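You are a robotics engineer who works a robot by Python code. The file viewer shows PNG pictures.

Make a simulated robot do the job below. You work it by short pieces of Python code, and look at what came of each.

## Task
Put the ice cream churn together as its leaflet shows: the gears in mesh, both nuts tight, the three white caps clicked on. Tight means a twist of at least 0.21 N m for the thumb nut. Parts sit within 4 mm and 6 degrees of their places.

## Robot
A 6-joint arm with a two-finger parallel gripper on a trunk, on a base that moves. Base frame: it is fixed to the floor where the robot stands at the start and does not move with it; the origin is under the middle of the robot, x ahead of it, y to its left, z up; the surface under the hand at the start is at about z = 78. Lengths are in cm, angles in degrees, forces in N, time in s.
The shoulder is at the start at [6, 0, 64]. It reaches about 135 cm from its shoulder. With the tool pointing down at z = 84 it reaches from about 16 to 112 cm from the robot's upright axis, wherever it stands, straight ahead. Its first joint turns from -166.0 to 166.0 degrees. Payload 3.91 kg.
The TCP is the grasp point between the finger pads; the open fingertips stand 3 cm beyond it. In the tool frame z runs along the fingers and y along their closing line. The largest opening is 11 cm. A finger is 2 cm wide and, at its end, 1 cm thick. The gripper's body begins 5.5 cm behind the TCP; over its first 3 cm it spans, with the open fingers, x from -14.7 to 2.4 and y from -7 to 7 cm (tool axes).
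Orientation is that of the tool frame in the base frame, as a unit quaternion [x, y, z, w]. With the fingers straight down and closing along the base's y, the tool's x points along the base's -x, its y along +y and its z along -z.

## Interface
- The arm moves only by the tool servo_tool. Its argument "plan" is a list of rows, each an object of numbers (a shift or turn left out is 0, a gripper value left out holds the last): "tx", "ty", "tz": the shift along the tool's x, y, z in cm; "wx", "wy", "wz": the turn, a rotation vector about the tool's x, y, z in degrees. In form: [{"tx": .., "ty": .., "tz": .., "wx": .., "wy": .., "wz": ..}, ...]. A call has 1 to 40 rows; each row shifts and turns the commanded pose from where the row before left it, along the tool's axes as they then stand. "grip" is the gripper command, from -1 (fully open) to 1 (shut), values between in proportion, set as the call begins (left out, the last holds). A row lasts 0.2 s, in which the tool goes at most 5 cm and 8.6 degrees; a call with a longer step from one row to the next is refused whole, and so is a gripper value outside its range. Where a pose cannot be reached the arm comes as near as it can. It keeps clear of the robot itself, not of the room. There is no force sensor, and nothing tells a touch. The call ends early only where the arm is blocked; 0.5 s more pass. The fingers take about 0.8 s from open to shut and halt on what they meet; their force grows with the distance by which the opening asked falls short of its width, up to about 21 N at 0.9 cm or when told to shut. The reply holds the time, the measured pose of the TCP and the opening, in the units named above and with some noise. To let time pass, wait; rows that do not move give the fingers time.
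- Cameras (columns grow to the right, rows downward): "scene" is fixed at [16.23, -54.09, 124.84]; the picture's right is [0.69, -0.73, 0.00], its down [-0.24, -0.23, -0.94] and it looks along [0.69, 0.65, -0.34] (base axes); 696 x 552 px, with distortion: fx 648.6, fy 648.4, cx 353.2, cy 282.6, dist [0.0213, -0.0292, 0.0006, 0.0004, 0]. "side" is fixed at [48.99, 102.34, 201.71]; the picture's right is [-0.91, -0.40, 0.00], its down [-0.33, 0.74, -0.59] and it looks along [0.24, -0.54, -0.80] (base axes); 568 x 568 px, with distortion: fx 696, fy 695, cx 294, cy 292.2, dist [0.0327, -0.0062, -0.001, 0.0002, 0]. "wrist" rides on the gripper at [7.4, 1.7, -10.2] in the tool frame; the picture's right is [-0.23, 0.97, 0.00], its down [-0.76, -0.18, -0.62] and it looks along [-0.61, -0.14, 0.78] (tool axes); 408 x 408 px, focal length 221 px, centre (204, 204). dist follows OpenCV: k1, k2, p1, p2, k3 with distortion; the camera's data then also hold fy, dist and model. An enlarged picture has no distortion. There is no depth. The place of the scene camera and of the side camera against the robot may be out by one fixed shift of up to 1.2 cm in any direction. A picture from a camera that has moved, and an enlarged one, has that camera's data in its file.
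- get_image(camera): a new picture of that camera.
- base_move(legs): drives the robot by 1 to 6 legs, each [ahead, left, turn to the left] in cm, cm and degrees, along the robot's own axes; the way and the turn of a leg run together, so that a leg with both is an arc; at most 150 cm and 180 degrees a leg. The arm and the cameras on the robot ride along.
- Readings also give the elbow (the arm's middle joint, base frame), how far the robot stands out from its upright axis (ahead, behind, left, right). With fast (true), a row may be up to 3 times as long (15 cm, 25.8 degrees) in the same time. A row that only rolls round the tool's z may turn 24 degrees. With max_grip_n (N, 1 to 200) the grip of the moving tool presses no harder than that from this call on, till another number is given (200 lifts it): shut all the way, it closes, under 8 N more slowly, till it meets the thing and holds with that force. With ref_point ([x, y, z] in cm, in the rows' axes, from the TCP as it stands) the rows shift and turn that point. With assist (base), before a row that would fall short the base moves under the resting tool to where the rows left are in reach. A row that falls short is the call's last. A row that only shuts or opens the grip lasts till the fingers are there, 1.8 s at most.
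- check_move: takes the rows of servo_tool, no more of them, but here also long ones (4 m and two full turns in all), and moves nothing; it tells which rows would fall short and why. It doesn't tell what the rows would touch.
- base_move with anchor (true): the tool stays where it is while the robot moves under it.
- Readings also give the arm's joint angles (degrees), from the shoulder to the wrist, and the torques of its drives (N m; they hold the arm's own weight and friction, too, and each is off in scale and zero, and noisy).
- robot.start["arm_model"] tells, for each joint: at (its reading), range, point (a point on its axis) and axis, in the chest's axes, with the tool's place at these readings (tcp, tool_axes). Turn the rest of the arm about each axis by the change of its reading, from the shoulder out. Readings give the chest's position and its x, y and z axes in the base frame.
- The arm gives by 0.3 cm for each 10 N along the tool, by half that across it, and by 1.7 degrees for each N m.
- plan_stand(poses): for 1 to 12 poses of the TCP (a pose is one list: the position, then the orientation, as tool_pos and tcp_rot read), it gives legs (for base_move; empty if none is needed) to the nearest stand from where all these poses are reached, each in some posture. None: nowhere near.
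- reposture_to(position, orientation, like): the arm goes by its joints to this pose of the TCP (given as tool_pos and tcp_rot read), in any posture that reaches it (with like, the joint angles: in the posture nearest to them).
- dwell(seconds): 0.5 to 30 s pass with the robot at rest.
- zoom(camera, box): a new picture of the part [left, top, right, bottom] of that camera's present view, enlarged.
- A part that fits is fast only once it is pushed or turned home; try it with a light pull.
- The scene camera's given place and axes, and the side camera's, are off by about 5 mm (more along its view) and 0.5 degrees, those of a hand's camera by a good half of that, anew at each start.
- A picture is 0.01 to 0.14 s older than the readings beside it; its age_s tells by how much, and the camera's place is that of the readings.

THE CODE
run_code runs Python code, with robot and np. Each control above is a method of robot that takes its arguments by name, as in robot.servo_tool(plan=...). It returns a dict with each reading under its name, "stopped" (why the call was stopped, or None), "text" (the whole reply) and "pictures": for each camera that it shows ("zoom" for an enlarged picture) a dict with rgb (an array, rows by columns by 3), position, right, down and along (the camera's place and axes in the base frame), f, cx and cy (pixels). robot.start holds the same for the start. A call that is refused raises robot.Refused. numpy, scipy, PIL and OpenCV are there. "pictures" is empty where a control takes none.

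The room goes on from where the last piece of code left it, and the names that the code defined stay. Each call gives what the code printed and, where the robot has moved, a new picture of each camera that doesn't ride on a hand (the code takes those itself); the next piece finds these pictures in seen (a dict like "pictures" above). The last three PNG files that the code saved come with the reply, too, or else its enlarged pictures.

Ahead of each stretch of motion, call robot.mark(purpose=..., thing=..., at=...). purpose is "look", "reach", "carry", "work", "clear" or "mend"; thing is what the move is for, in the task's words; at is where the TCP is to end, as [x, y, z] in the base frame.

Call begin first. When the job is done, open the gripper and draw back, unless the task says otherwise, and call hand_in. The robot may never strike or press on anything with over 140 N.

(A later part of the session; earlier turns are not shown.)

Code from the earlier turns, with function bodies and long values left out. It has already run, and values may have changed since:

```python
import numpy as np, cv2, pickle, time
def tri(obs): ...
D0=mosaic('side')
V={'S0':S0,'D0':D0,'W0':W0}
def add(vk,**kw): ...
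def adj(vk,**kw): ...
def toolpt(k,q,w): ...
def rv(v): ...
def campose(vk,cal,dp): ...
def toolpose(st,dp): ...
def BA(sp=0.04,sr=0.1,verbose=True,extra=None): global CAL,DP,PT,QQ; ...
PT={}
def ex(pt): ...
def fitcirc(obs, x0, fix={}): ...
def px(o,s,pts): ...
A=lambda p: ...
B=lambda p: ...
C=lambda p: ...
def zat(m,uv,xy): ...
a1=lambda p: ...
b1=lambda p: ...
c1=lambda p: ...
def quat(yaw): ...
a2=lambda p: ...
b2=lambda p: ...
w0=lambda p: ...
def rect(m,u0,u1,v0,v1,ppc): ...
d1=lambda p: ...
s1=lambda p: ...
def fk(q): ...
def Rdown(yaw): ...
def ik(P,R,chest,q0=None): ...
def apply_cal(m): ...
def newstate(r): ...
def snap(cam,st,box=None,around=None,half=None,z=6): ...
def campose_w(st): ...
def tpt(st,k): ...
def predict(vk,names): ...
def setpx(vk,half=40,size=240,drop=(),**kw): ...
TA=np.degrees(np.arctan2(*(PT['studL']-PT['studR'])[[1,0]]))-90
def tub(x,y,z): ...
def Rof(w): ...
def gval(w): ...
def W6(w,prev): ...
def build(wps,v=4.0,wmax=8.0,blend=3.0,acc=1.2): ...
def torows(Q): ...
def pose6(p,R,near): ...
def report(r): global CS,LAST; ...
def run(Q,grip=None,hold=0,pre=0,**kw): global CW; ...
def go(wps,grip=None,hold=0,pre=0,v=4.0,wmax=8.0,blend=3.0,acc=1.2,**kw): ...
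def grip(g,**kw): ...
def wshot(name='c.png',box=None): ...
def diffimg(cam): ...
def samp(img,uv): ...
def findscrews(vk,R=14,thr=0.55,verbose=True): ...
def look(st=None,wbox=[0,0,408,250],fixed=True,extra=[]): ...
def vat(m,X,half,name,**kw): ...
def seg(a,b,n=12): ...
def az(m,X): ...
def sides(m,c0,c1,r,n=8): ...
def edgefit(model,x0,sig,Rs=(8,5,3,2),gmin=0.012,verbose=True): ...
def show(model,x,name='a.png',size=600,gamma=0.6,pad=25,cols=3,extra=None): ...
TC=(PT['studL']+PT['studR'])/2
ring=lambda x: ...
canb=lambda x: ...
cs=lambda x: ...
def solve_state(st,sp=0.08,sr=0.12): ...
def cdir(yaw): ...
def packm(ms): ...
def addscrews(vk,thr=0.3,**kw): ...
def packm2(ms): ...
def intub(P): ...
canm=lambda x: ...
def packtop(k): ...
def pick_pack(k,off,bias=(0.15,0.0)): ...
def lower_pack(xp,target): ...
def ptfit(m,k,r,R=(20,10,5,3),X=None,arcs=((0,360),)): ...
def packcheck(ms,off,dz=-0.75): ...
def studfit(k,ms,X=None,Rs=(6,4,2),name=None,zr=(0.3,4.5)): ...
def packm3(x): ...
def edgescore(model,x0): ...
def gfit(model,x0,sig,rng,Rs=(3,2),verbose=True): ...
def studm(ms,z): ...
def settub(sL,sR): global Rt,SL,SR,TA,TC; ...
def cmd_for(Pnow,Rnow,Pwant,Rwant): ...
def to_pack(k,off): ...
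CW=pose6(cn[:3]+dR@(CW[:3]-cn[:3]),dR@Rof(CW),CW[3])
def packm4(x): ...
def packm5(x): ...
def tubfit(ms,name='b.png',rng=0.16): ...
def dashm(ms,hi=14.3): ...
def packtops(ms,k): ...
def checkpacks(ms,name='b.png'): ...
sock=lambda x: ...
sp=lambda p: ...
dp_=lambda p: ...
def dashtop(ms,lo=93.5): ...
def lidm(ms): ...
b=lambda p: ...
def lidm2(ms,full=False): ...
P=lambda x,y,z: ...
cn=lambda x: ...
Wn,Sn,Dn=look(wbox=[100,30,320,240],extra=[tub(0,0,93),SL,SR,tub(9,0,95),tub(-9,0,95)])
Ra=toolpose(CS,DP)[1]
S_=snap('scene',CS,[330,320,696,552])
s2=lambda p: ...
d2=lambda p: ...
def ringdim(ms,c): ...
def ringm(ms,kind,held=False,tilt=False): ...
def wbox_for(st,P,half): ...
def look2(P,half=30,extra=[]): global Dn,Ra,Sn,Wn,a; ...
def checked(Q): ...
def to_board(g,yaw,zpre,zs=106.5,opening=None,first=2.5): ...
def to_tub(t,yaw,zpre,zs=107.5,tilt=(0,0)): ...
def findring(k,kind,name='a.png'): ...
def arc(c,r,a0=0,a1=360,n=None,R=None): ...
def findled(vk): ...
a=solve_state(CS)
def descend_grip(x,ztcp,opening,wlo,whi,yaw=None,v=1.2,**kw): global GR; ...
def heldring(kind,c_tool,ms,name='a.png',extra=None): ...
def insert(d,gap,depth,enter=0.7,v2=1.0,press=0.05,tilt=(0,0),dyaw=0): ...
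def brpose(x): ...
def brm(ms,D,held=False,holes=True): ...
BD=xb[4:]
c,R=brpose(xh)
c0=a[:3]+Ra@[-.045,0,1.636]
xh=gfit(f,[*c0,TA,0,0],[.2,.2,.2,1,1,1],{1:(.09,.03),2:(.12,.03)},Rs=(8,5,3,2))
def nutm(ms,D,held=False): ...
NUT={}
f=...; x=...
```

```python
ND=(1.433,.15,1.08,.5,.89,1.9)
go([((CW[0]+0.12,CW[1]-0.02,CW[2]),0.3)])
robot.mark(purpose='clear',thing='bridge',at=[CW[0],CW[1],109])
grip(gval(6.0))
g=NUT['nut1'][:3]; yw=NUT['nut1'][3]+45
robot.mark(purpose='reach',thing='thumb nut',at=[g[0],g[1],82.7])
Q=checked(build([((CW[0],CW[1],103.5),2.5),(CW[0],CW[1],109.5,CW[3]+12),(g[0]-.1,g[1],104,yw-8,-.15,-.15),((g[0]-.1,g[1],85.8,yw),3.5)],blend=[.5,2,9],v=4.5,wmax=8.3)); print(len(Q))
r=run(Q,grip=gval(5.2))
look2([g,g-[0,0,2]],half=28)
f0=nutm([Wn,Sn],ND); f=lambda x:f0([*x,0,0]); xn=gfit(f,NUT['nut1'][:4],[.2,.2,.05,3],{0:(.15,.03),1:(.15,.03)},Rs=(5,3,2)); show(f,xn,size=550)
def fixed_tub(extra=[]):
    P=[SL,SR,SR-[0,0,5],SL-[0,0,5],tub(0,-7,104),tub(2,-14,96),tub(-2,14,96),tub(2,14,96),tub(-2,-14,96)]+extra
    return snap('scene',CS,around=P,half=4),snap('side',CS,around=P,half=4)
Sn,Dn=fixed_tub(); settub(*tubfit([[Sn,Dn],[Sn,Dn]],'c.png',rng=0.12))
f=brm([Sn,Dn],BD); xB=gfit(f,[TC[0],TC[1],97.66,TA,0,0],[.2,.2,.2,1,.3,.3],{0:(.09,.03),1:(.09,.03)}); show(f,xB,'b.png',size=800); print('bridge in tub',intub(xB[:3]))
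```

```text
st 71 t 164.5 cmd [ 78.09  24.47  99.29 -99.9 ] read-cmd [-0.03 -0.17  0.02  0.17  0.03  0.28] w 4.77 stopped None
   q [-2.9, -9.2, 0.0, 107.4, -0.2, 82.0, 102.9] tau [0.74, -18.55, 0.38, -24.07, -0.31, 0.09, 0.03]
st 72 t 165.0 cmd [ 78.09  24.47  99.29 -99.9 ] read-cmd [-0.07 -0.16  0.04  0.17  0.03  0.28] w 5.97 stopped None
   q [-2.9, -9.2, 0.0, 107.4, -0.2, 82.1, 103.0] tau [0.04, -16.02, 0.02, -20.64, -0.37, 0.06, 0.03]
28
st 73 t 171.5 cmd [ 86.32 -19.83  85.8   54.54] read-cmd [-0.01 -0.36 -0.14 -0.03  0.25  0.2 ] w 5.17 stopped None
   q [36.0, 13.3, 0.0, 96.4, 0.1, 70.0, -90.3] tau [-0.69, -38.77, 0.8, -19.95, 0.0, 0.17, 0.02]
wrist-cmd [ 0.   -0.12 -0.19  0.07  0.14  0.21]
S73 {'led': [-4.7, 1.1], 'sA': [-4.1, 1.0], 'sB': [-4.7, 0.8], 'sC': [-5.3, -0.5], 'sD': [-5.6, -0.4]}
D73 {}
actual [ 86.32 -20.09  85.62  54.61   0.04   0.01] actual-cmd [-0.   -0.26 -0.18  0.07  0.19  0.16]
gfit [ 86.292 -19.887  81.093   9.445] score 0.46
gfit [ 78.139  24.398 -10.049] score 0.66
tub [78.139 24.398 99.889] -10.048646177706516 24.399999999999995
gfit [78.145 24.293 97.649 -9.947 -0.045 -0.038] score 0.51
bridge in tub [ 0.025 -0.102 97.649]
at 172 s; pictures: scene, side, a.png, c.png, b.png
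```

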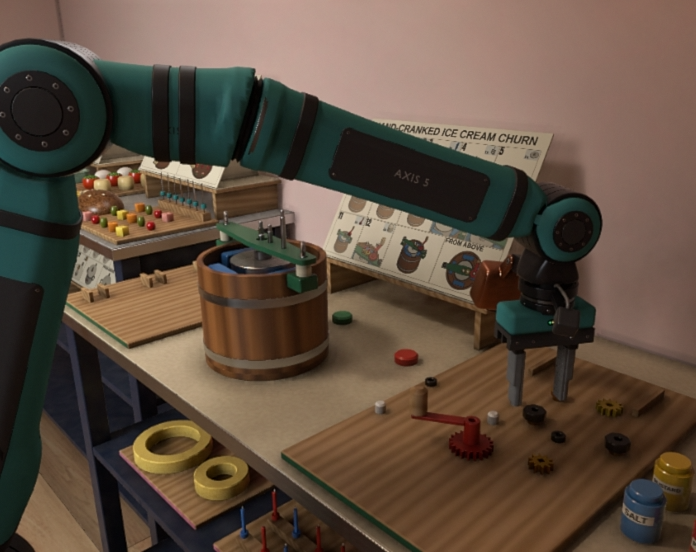

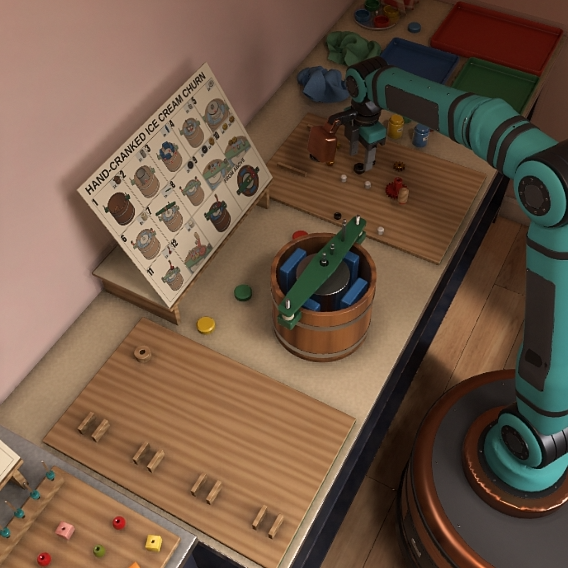

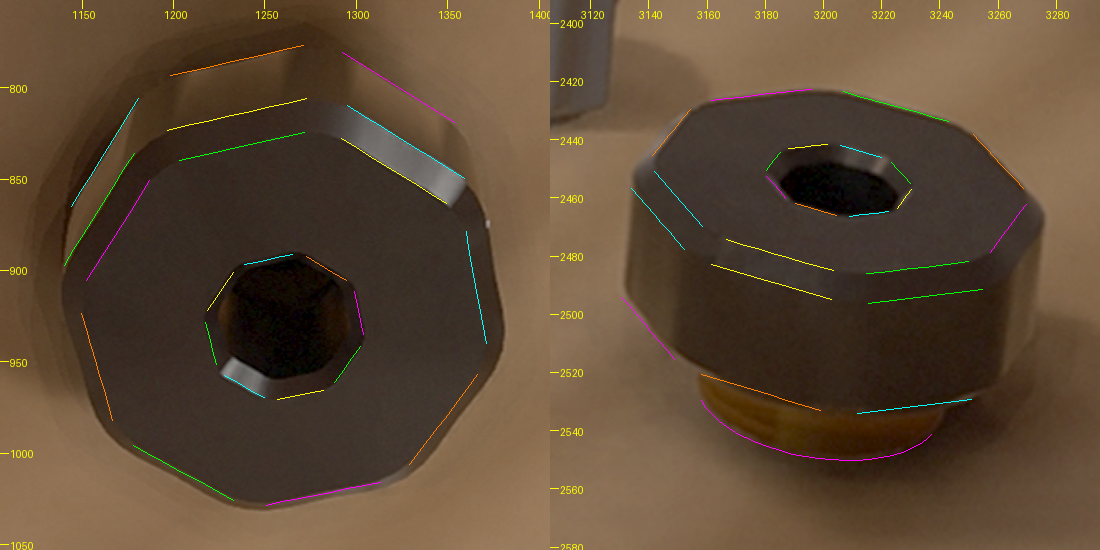

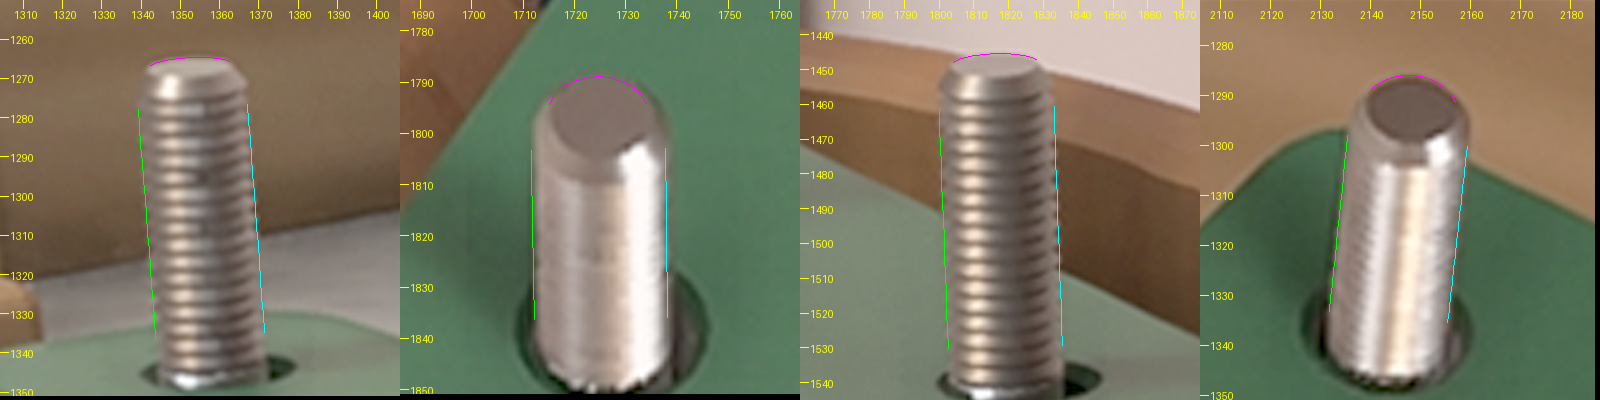

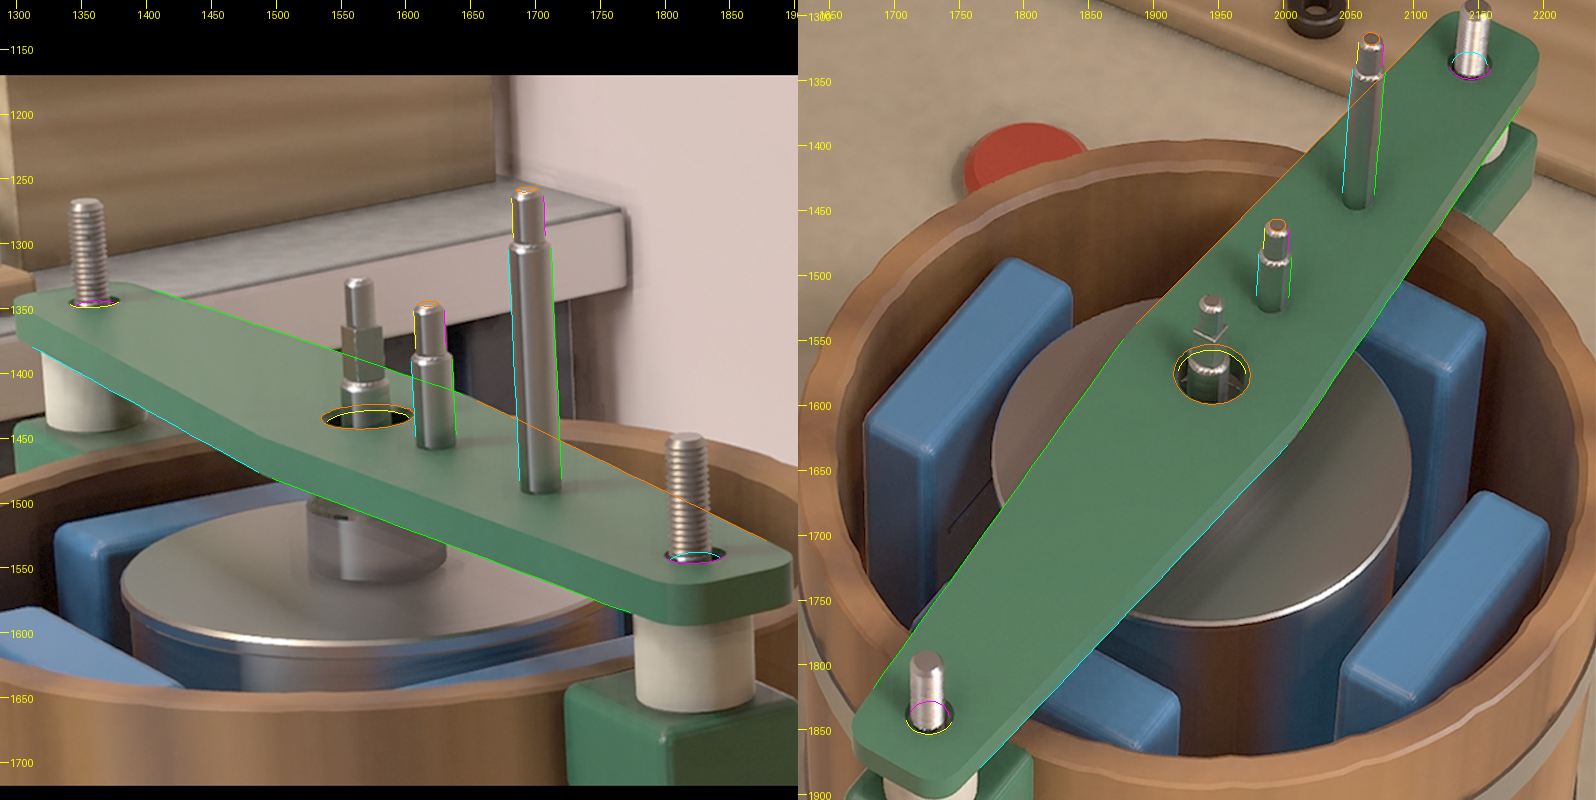

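```python
descend_grip(xn,xn[2]+1.72,4.4,2.6,3.0,yaw=xn[3]+45)
robot.mark(purpose='carry',thing='thumb nut',at=[SR[0],SR[1],101.3])
Q=checked(build([((CW[0],CW[1],CW[2]+2.5),2.5),(CW[0],CW[1],107,90),(SR[0]-.1,SR[1],107,155,-.1,-.15),((SR[0]-.1,SR[1],103.9),1.2)],blend=[.5,9,1.5],v=4.5,wmax=8.3)); print(len(Q))
r=run(Q)
look2([SR+[0,0,2.3],SR-[0,0,2]],half=30)
def heldnut(ms,name='a.png',yaw=None,ct=(0,0,1.72),extra=None,rz=.15):
    f=nutm(ms,ND,held=True); c0=a[:3]+Ra@np.array(ct)
    x=gfit(f,[*c0,a[3] if yaw is None else yaw,a[4],a[5]],[.2,.2,.2,3,.7,.7],{0:(.15,.03),2:(rz,.03)},Rs=(5,3,2)); show(f,x,name,size=600,extra=extra,pad=60)
    print('in tool',Ra.T@(x[:3]-a[:3]),'yaw in tool',round(x[3]-a[3],1)); return x
xh=heldnut([Wn,Sn],extra=studm([Sn],SR[2])(SR[:2])); c,R=brpose(xh); bot=c-1.92*R[:,2]; print('bottom - stud top',bot-SR)
```

```text
st 74 t 172.8 cmd [ 86.29 -19.63  82.99  54.38] read-cmd [-0.02 -0.21 -0.14  0.14  0.39  0.27] w 4.38 stopped None
   q [35.8, 13.9, 0.0, 98.7, 0.1, 67.3, -90.1] tau [0.43, -39.17, 0.09, -20.05, 0.03, 0.13, 0.0]
st 75 t 173.4 cmd [ 86.29 -19.63  82.99  54.38] read-cmd [-0.06 -0.16 -0.13  0.14  0.39  0.27] w 2.84 stopped None
   q [35.7, 13.9, 0.0, 98.7, 0.1, 67.3, -90.1] tau [0.56, -38.2, -0.06, -19.8, 0.06, 0.27, 0.03]
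19
st 76 t 177.9 cmd [ 75.91  12.38 103.9  155.  ] read-cmd [ 0.12 -0.06 -0.07 -0.07 -0.15  0.09] w 2.84 stopped None
   q [11.1, -10.7, 0.0, 104.0, -0.3, 86.5, -165.7] tau [0.12, -14.51, 0.23, -21.08, -0.06, 0.28, 0.1]
wrist-cmd [ 0.05 -0.15 -0.11 -0.03 -0.31  0.  ]
S76 {'fLp': [-0.6, 0.2], 'fLm': [-0.6, 0.1]}
D76 {}
actual [ 76.    12.3  103.83 154.94  -0.31  -0.1 ] actual-cmd [ 0.09 -0.08 -0.07 -0.06 -0.21  0.05]
gfit [ 76.071  12.265 102.056 155.209   0.071   0.646] score 0.48
in tool [ 0.071 -0.002  1.773] yaw in tool 0.3
bottom - stud top [ 0.039 -0.117  0.247]
at 178 s; pictures: scene, side, a.png
```

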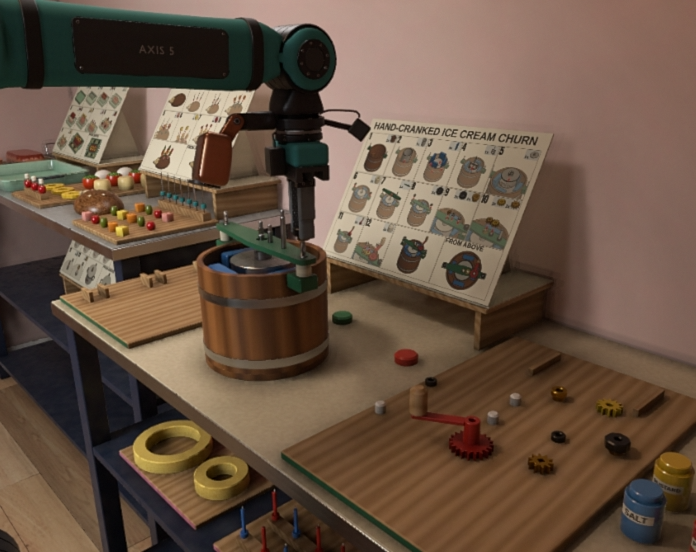

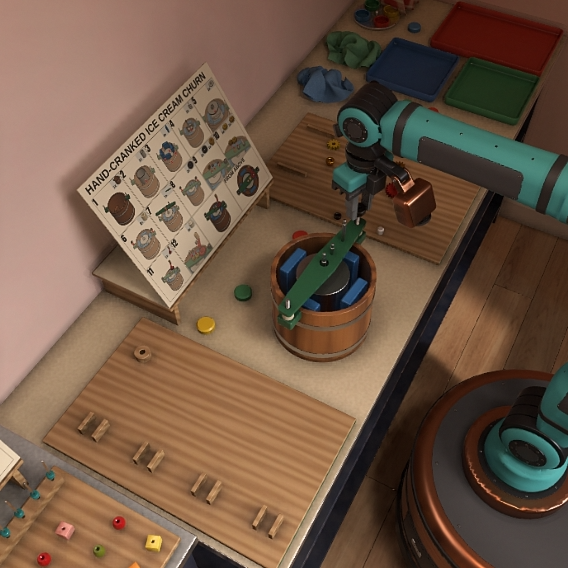

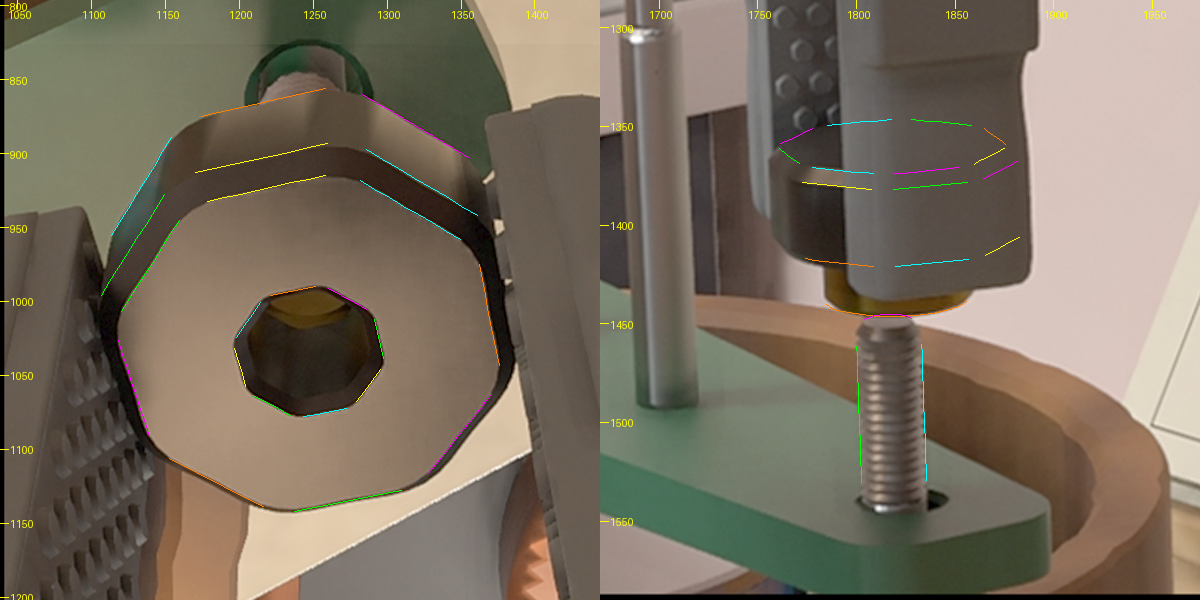

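```python
NT=Ra.T@(c-a[:3]); ez=a[2]-CW[2]
x,y,z0=CW[0]-0.04,CW[1]+0.10,CW[2]
r=go([((x,y,z0-0.06,155,0.05,-0.2),0.25),((x,y,z0-0.25-0.5),0.3)],blend=0.05)
for i in range(3):
    e=r['tool_pos'][2]-CW[2]-ez
    if e>0.2 or r['joint torques'][3]>-18.8: break
    r=go([((x,y,CW[2]-0.55),0.35)])
look2([a[:3]+[0,0,CW[2]-z0-1.7],SR-[0,0,2]],half=30)
xh=heldnut([Wn,Sn],ct=NT); c,R=brpose(xh); bot=c-1.92*R[:,2]; print('bottom - stud top',bot-SR,'above bridge',bot[2]-97.65)
```

```text
st 77 t 179.2 cmd [ 75.87  12.48 103.15 155.  ] read-cmd [ 0.1  -0.05  0.16 -0.07 -0.1  -0.02] w 2.84 stopped None
   q [11.1, -10.8, 0.0, 104.8, 0.0, 85.7, -165.7] tau [-1.44, -14.3, 0.62, -20.45, 0.25, -0.05, 0.1]
wrist-cmd [-0.01 -0.09 -0.05 -0.12 -0.15 -0.15]
S77 {'fLp': [-0.5, 6.8], 'fLm': [-0.6, 6.9]}
D77 {}
actual [ 75.93  12.41 103.17 154.91  -0.06  -0.28] actual-cmd [ 0.06 -0.08  0.02 -0.09 -0.11 -0.08]
gfit [ 76.006  12.375 101.397 154.989   0.253   0.375] score 0.47
in tool [ 0.073 -0.     1.771] yaw in tool 0.1
bottom - stud top [-0.017 -0.002 -0.412] above bridge 1.8271406754439568
at 179 s; pictures: scene, side, a.png
```

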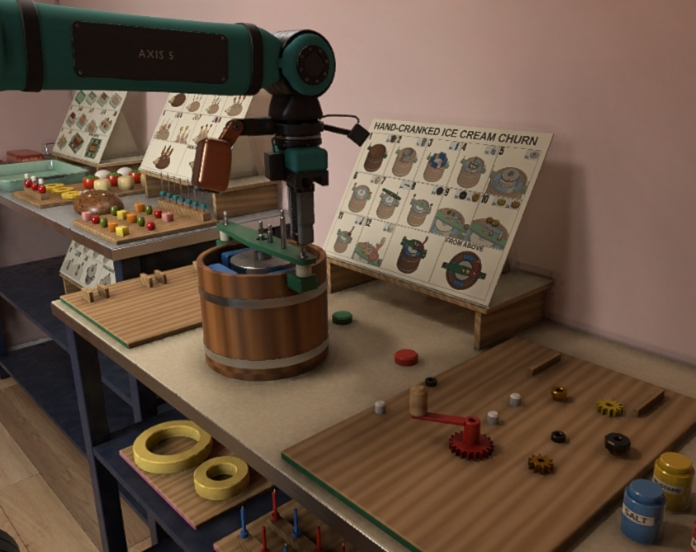

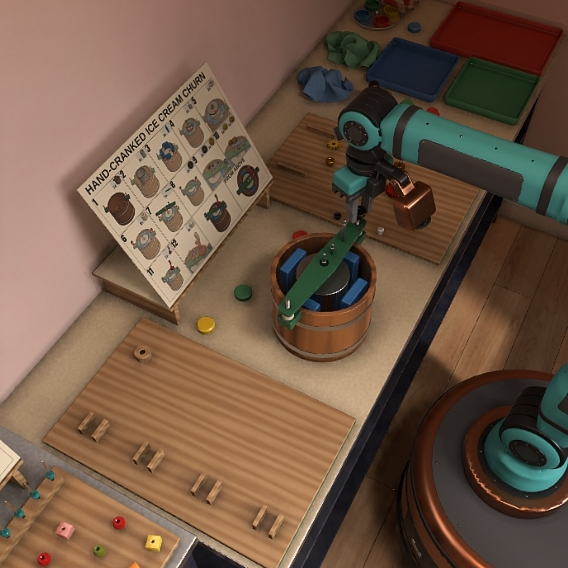

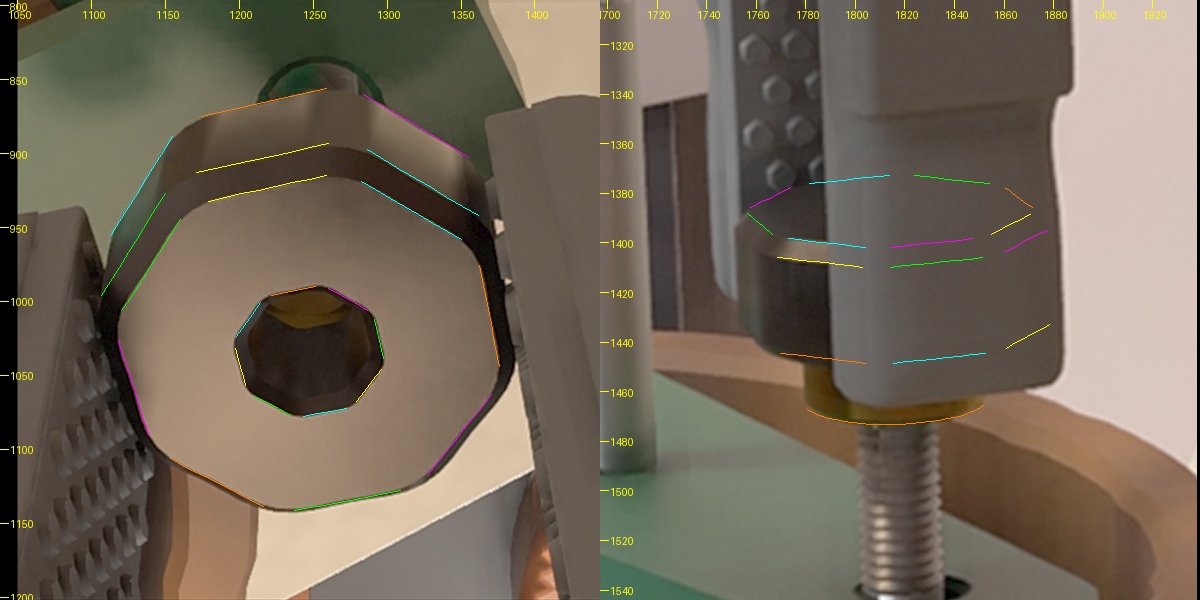

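```python
def load(r,base): return (r['joint torques'][1]+r['joint torques'][3]-base)/1.02
BASE=-35.3; low=bot[2]-97.65
while low>0.05:
    s=min(0.5,low); r=go([((CW[0],CW[1],CW[2]-s),0.35)]); low-=s
    print('   push about %.1f N, gap by command %.2f'%(load(r,BASE),low))
    if load(r,BASE)>3.5: break
look2([Ra@NT+a[:3]*[1,1,0]+[0,0,CW[2]],SR-[0,0,2]],half=30)
xh=heldnut([Wn,Sn],ct=NT); c,R=brpose(xh); bot=c-1.92*R[:,2]; print('bottom - stud top',bot-SR,'above bridge',bot[2]-97.65)
```

```text
st 78 t 179.9 cmd [ 75.87  12.48 102.65 155.  ] read-cmd [-0.12 -0.04  0.07 -0.07 -0.24 -0.11] w 2.84 stopped None
   q [11.0, -10.9, 0.0, 105.4, -0.1, 85.0, -165.6] tau [-0.48, -13.82, 0.11, -20.84, 0.52, 0.18, -0.07]
   push about 0.6 N, gap by command 1.33
st 79 t 180.7 cmd [ 75.87  12.48 102.15 155.  ] read-cmd [ 0.11 -0.04 -0.01 -0.07  0.01 -0.05] w 2.84 stopped None
   q [11.3, -10.8, 0.0, 105.9, 0.1, 84.5, -165.9] tau [0.06, -14.68, 0.05, -20.94, -0.03, 0.19, 0.11]
   push about -0.3 N, gap by command 0.83
st 80 t 181.3 cmd [ 75.87  12.48 101.65 155.  ] read-cmd [ 0.11 -0.13  0.09 -0.07 -0.1  -0.02] w 2.84 stopped None
   q [11.2, -10.8, 0.0, 106.3, 0.0, 84.1, -165.8] tau [-1.37, -13.33, 0.44, -18.48, 0.22, 0.05, 0.16]
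   push about 3.4 N, gap by command 0.33
st 81 t 181.9 cmd [ 75.87  12.48 101.32 155.  ] read-cmd [ 0.11 -0.13  0.42 -0.07  0.01 -0.05] w 2.84 stopped None
   q [11.3, -10.7, 0.0, 106.3, 0.1, 84.1, -165.9] tau [0.41, -9.77, 0.72, -15.17, -0.44, -0.07, 0.07]
   push about 10.2 N, gap by command 0.00
wrist-cmd [-0.07 -0.15  0.34 -0.02 -0.05 -0.29]
S81 {'fLp': [-2.5, 2.2], 'fLm': [-2.8, 2.4]}
D81 {}
actual [ 75.91  12.35 101.7  154.95   0.04  -0.35] actual-cmd [ 0.04 -0.13  0.38 -0.05 -0.01 -0.15]
gfit [ 75.99   12.328  99.925 154.792   0.587   0.422] score 0.47
in tool [ 0.073 -0.004  1.777] yaw in tool -0.2
bottom - stud top [-0.034 -0.037 -1.884] above bridge 0.35548906835387584
at 182 s; pictures: scene, side, a.png
```

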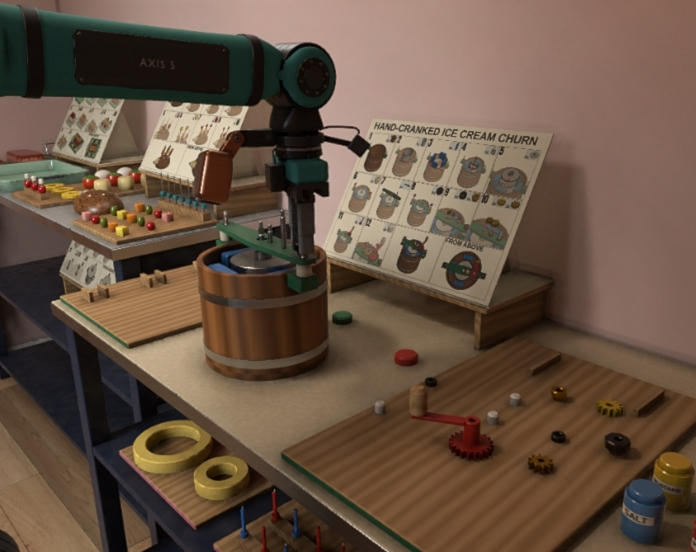

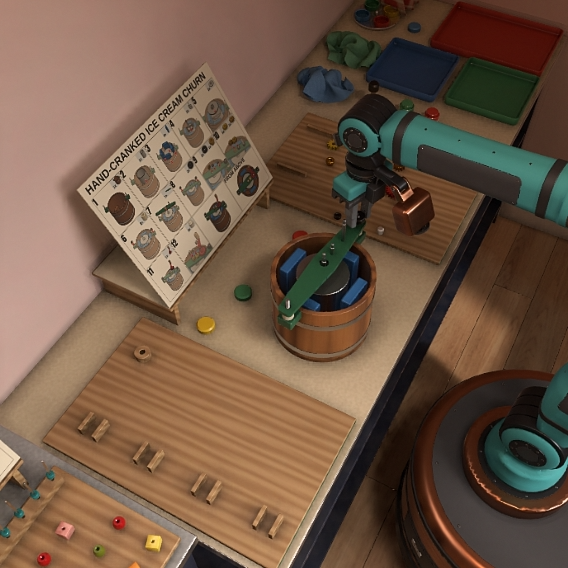

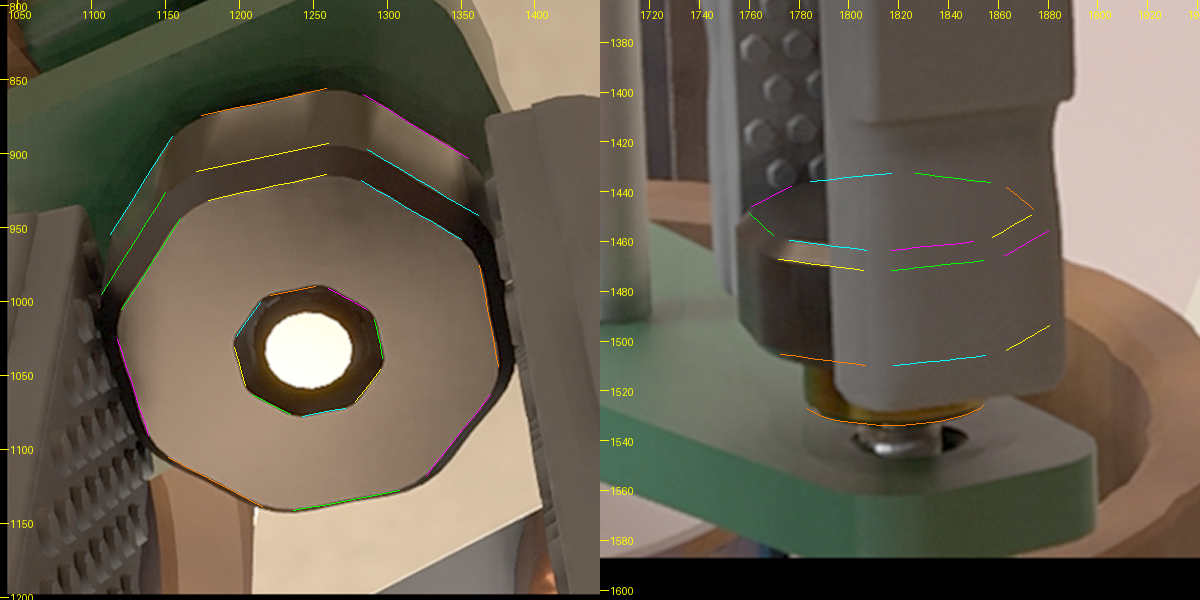

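```python
def twist(deg,step=17.0,dz=0.0,ecc=0.06,**kw):
    """turn clockwise (deg>0) about the held nut's axis"""
    n=int(np.ceil(abs(deg)/step)); s=np.linspace(0,1,n+1)
    if n>=4: n+=1; t=np.linspace(0,1,n+1); v=np.minimum(1,np.minimum((t[:-1]+t[1:])/2,1-(t[:-1]+t[1:])/2)*n/1.0); s=np.r_[0,np.cumsum(v)]/v.sum()
    e=np.array([ecc,0,0]); R0=Rof(CW); c=CW[:3]+R0@e; Q=[]
    for k in s:
        w=CW.copy(); w[3]-=deg*k; w[:3]=c-Rof(w)@e+[0,0,dz*k]; Q.append(w)
    return run(np.array(Q),fast=bool(abs(deg)/n>8.4 or step>8.4),**kw)
def nutstate(S,name='a.png',ms='WS'):
    global xh,c,R,bot
    look2([S,S-[0,0,2]],half=30)
    xh=heldnut([dict(W=Wn,S=Sn,D=Dn)[k] for k in ms],ct=NT,name=name); c,R=brpose(xh); bot=c-1.92*R[:,2]; print('nut - stud',(c-S).round(3),'above bridge %.3f'%(bot[2]-97.65),'push %.1f'%load(LAST,BASE))
robot.mark(purpose='work',thing='thumb nut',at=[SR[0],SR[1],101.35])
r=twist(120)
nutstate(SR)
```

```text
st 82 t 184.1 cmd [ 75.97  12.49 101.32  35.  ] read-cmd [ 0.1  -0.09  0.35  0.38 -0.05  0.2 ] w 2.84 stopped None
   q [11.2, -10.5, 0.0, 106.1, 0.0, 84.3, -46.1] tau [-0.37, -8.43, 0.42, -16.39, 0.07, -0.69, 0.03]
wrist-cmd [-0.01 -0.02  0.32  0.32 -0.13  0.33]
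S82 {'led': [0.0, 1.1], 'sA': [-0.5, 0.5], 'sB': [-0.3, 0.5], 'sC': [-0.2, 0.5], 'sD': [-0.2, 0.6]}
D82 {}
actual [ 76.06  12.4  101.65  35.37  -0.02   0.05] actual-cmd [ 0.09 -0.09  0.33  0.37 -0.07  0.25]
gfit [76.003 12.362 99.879 35.52   0.04   0.085] score 0.57
in tool [0.066 0.    1.775] yaw in tool 0.2
nut - stud [-0.007 -0.023 -0.01 ] above bridge 0.309 push 10.3
at 184 s; pictures: scene, side, a.png
```

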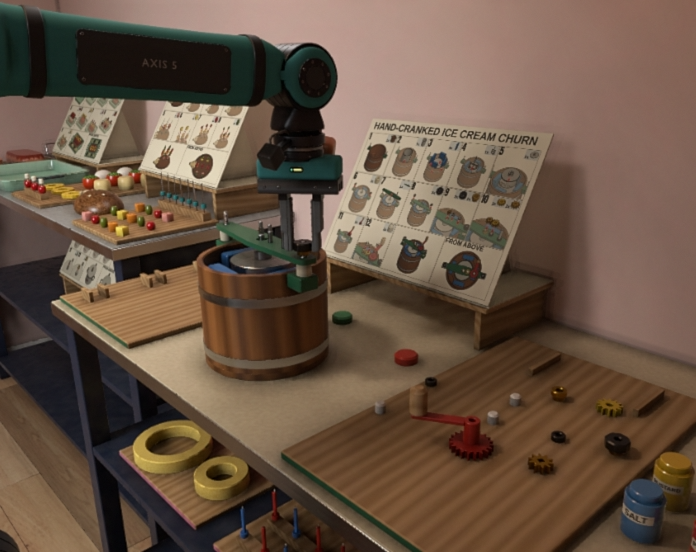

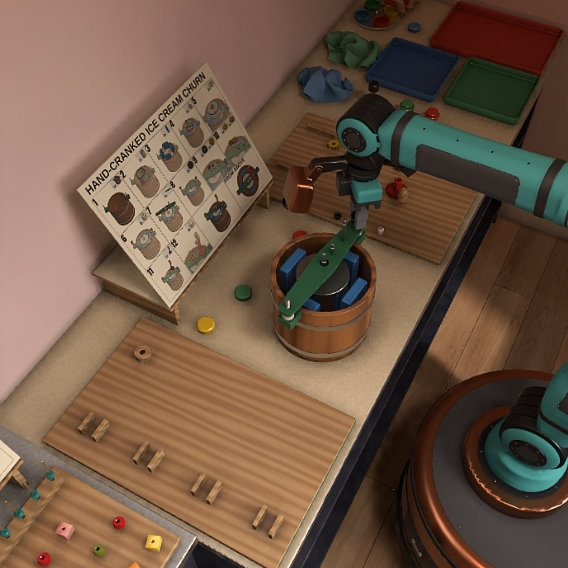

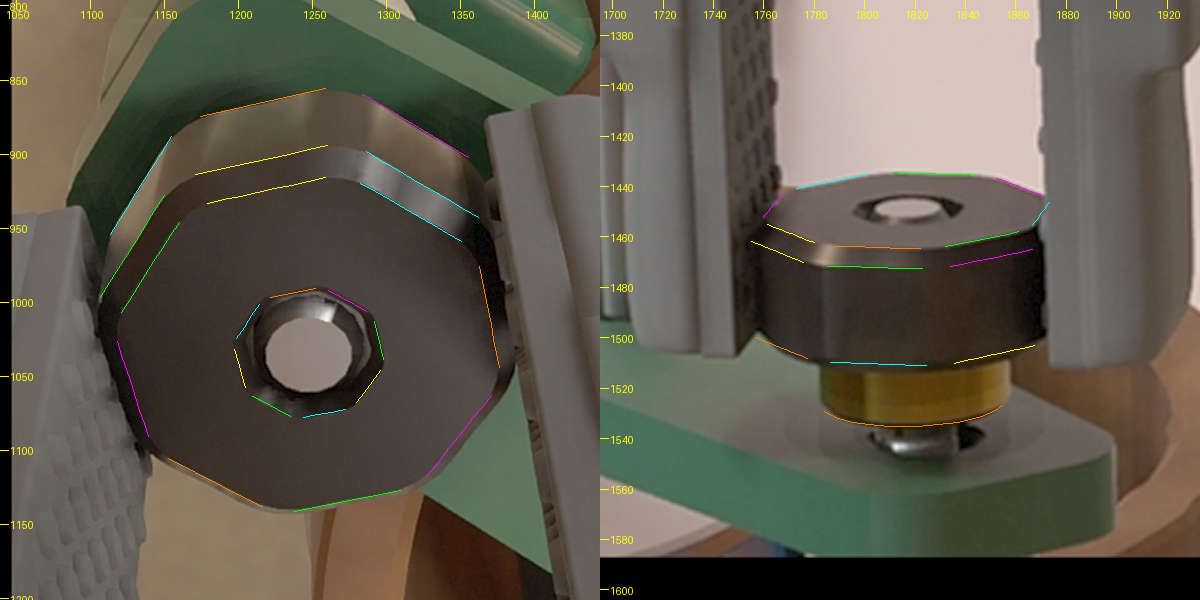

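```python
r=twist(212,step=20,dz=+0.12)
nutstate(SR)
```

```text
st 83 t 186.9 cmd [  75.86   12.46  101.44 -177.  ] read-cmd [ 0.09 -0.14  0.19  0.09 -0.05  0.2 ] w 2.84 stopped None
   q [11.3, -10.6, 0.0, 106.3, 0.0, 84.3, 165.9] tau [0.19, -9.46, 0.4, -17.88, -0.19, -1.0, 0.07]
wrist-cmd [ 0.15 -0.32  0.16  0.19  0.03  0.07]
S83 {'fLm': [0.1, 2.3]}
D83 {}
actual [  75.93   12.3   101.59 -176.88    0.03   -0.06] actual-cmd [ 0.07 -0.16  0.15  0.12 -0.02  0.14]
gfit [  76.003   12.303   99.818 -177.212    0.119    0.363] score 0.49
in tool [ 0.068 -0.002  1.77 ] yaw in tool -0.3
nut - stud [-0.007 -0.082 -0.071] above bridge 0.248 push 7.8
at 187 s; pictures: scene, side, a.png
```

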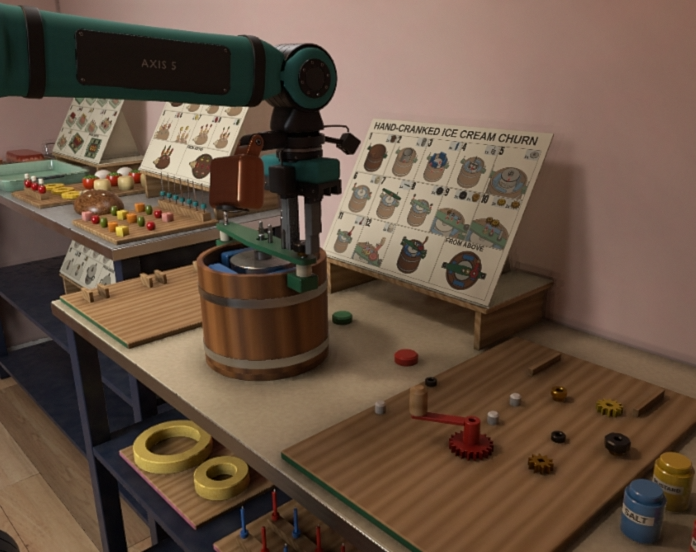

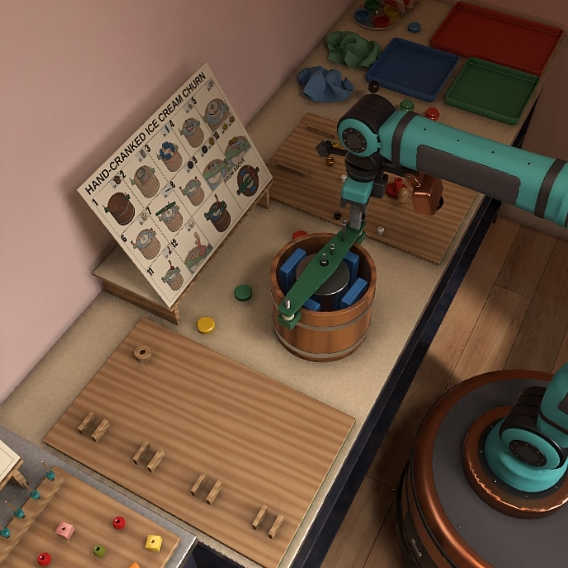

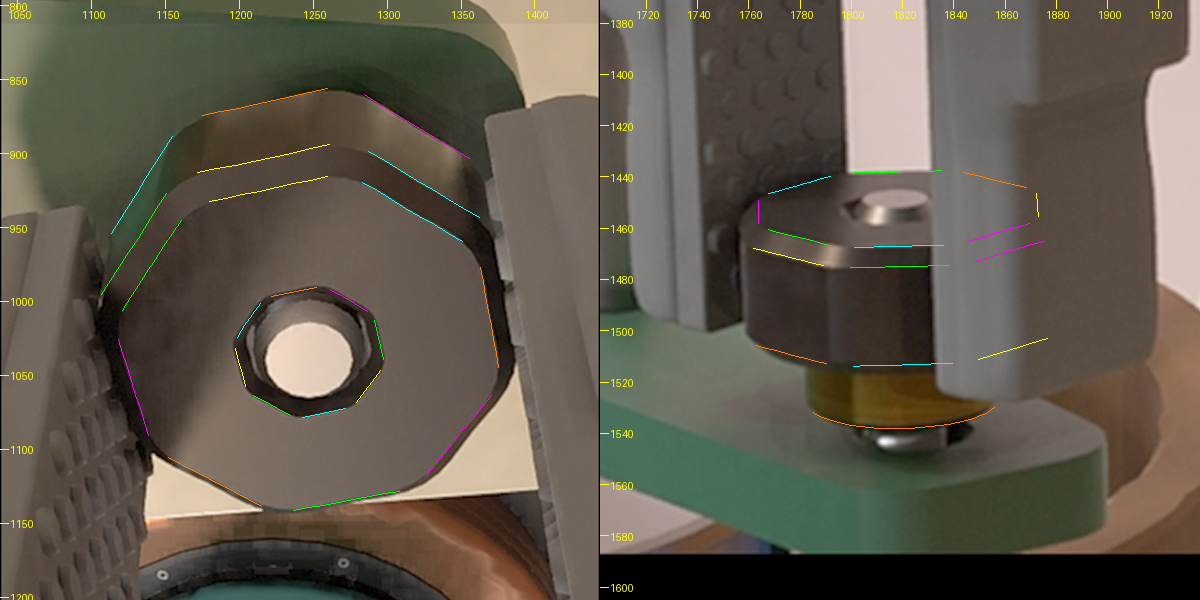

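```python
def regrip(back,centre,ztcp,opening=4.1):
    grip(gval(opening))
    n=int(np.ceil(abs(back)/22.5))+1; t=np.linspace(0,1,n+1); v=np.minimum(1,np.minimum((t[:-1]+t[1:])/2,1-(t[:-1]+t[1:])/2)*n); s=np.r_[0,np.cumsum(v)]/v.sum()
    w1=CW.copy(); w1[:2]=centre; w1[2]=ztcp; w1[3]+=back
    run(np.array([CW+(w1-CW)*k for k in s]),fast=True)
    r=grip(1); assert 2.7<r['width']<2.95, r['width']
cen=(CW[:3]+Rof(CW)@[0.06,0,0])[:2]
regrip(315,cen+[0,0.01],101.58)
r=twist(315,step=21,dz=-0.11,ecc=0.0)
NT=np.array([0,0,1.76]); nutstate(SR)
```

```text
st 84 t 187.5 cmd [  75.86   12.46  101.44 -177.  ] read-cmd [ 0.22 -0.18 -0.16  0.09  0.06  0.2 ] w 4.15 stopped None
   q [11.3, -10.5, 0.0, 106.5, 0.0, 84.1, 165.9] tau [0.36, -15.05, -0.19, -20.61, -0.08, 0.35, 0.06]
st 85 t 191.0 cmd [ 75.92  12.47 101.58 138.  ] read-cmd [ 0.11 -0.06 -0.09  0.42  0.06  0.16] w 4.15 stopped None
   q [11.1, -10.6, 0.0, 106.4, 0.1, 84.1, -149.1] tau [-0.33, -14.26, 0.47, -20.84, 0.12, 0.2, 0.06]
st 86 t 191.6 cmd [ 75.92  12.47 101.58 138.  ] read-cmd [ 0.06  0.02 -0.03  0.27 -0.01  0.31] w 2.88 stopped None
   q [11.2, -10.6, 0.0, 106.4, 0.0, 84.3, -149.1] tau [-1.27, -14.26, 0.3, -21.1, 0.19, -0.21, 0.04]
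st 87 t 195.3 cmd [  75.92   12.47  101.47 -177.  ] read-cmd [ 0.1  -0.14  0.05 -0.14 -0.17  0.31] w 2.88 stopped None
   q [11.2, -10.6, 0.0, 106.5, -0.1, 84.0, 166.3] tau [0.03, -12.1, 0.22, -19.74, 0.29, 0.01, 0.07]
wrist-cmd [ 0.11 -0.28 -0.16 -0.03 -0.13  0.06]
S87 {'fLm': [-0.4, 6.8]}
D87 {}
actual [  75.99   12.31  101.38 -177.1    -0.1     0.01] actual-cmd [ 0.07 -0.16 -0.09 -0.1  -0.15  0.21]
gfit [  76.033   12.305   99.702 -176.977    0.23     0.343] score 0.46
in tool [0.044 0.001 1.679] yaw in tool 0.1
nut - stud [ 0.023 -0.079 -0.187] above bridge 0.132 push 3.4
at 195 s; pictures: scene, side, a.png
```

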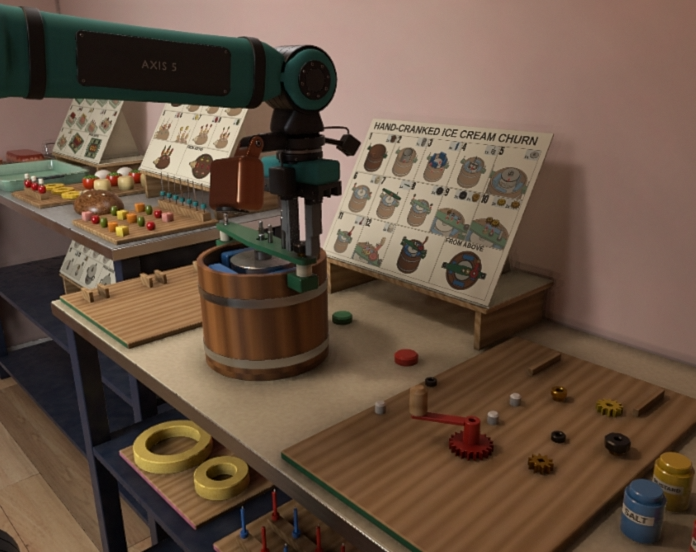

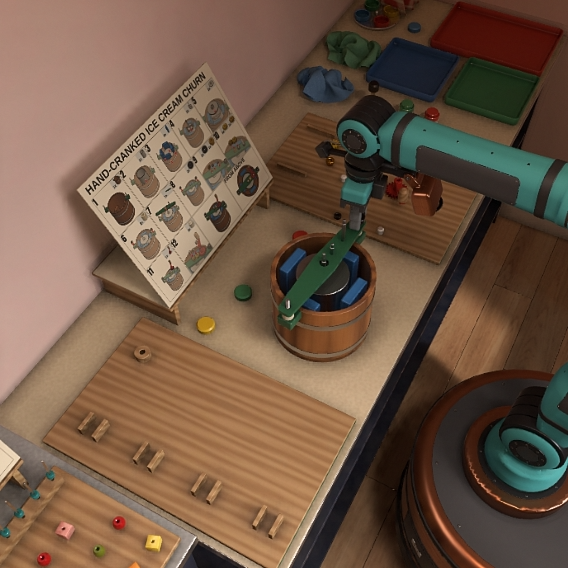

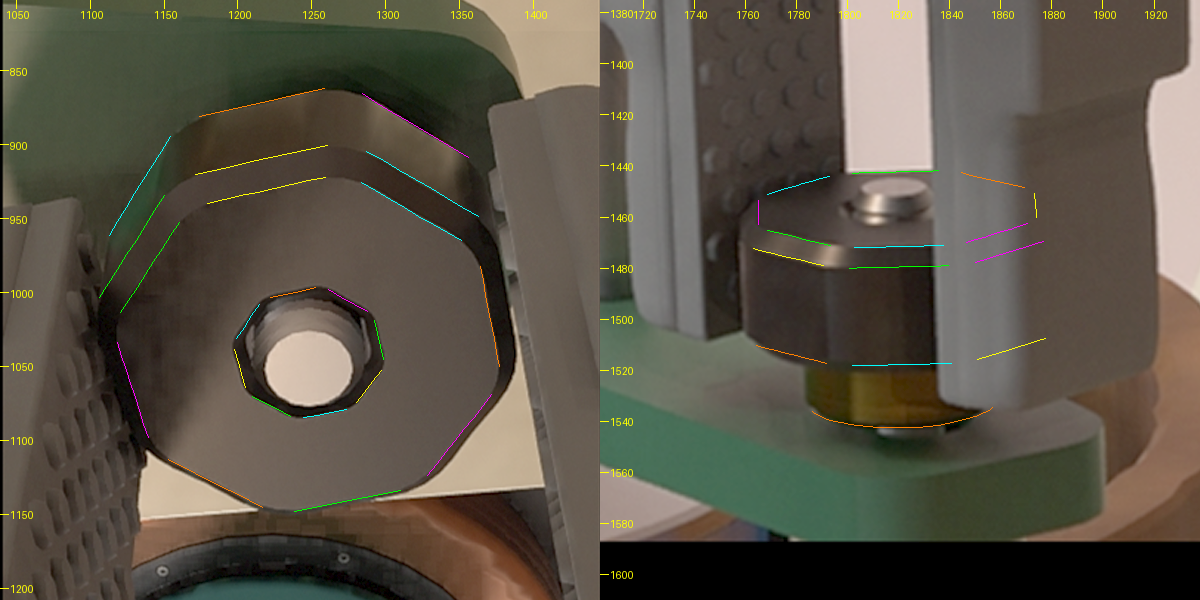

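```python
regrip(315,CW[:2]+[0.02,0.0],101.47)
r=twist(225,step=21,dz=-0.07,ecc=0.0); turned=647+225
while r['joint torques'][6]<0.17 and CW[3]-30>=-178:
    r=twist(30,step=8.4,dz=-0.008,ecc=0.0); turned+=30
print('turned',turned)
NT=np.array([0,0,1.76]); nutstate(SR)
```

```text
st 88 t 195.9 cmd [  75.92   12.47  101.47 -177.  ] read-cmd [ 0.09 -0.07 -0.24 -0.02  0.07  0.09] w 4.08 stopped None
   q [11.3, -10.7, 0.0, 106.7, 0.1, 83.8, 166.1] tau [-0.22, -14.35, 0.55, -20.92, -0.1, 0.34, 0.23]
st 89 t 199.3 cmd [ 75.94  12.47 101.47 138.  ] read-cmd [ 0.1  -0.19 -0.05  0.42 -0.05  0.2 ] w 4.08 stopped None
   q [11.2, -10.6, 0.0, 106.5, 0.0, 84.0, -149.2] tau [-0.37, -15.3, 0.08, -20.55, -0.16, 0.29, 0.12]
st 90 t 199.9 cmd [ 75.94  12.47 101.47 138.  ] read-cmd [ 0.07 -0.19 -0.04  0.42 -0.16  0.24] w 2.84 stopped None
   q [11.2, -10.6, 0.0, 106.5, -0.1, 84.0, -149.1] tau [-0.16, -14.88, 0.27, -21.31, -0.1, 0.36, 0.08]
st 91 t 202.9 cmd [ 75.94  12.47 101.4  -87.  ] read-cmd [ 0.01 -0.11  0.04 -0.   -0.05  0.04] w 2.84 stopped None
   q [11.3, -10.6, 0.0, 106.6, 0.1, 83.8, 75.9] tau [0.26, -14.18, -0.01, -18.96, -0.47, 0.48, 0.12]
st 92 t 204.3 cmd [  75.94   12.47  101.39 -117.  ] read-cmd [-0.   -0.11  0.04  0.25  0.01  0.1 ] w 2.84 stopped None
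   q [11.2, -10.6, 0.0, 106.6, 0.0, 83.8, 105.8] tau [-0.95, -14.92, 0.25, -20.89, 0.15, -0.07, 0.09]
st 93 t 205.8 cmd [  75.94   12.47  101.38 -147.  ] read-cmd [-0.01 -0.1   0.04 -0.01 -0.16  0.17] w 2.84 stopped None
   q [11.2, -10.6, 0.0, 106.6, -0.1, 83.8, 136.1] tau [-1.24, -14.25, 0.19, -20.74, 0.11, -0.04, 0.15]
st 94 t 207.2 cmd [  75.94   12.47  101.38 -177.  ] read-cmd [-0.01 -0.09  0.02  0.09 -0.16  0.08] w 2.84 stopped None
   q [11.2, -10.7, 0.0, 106.7, -0.1, 83.8, 166.0] tau [0.4, -15.97, -0.05, -20.19, -0.48, 0.74, 0.07]
turned 962
wrist-cmd [ 0.08 -0.28 -0.12  0.07 -0.11  0.01]
S94 {'fLm': [4.7, 6.0]}
D94 {}
actual [  75.97   12.28  101.28 -176.92   -0.08   -0.14] actual-cmd [ 0.03 -0.19 -0.1   0.08 -0.13  0.06]
gfit [  75.993   12.278   99.617 -177.688    0.415    0.14 ] score 0.44
in tool [0.015 0.002 1.66 ] yaw in tool -0.8
nut - stud [-0.017 -0.106 -0.272] above bridge 0.047 push -0.8
at 207 s; pictures: scene, side, a.png
```

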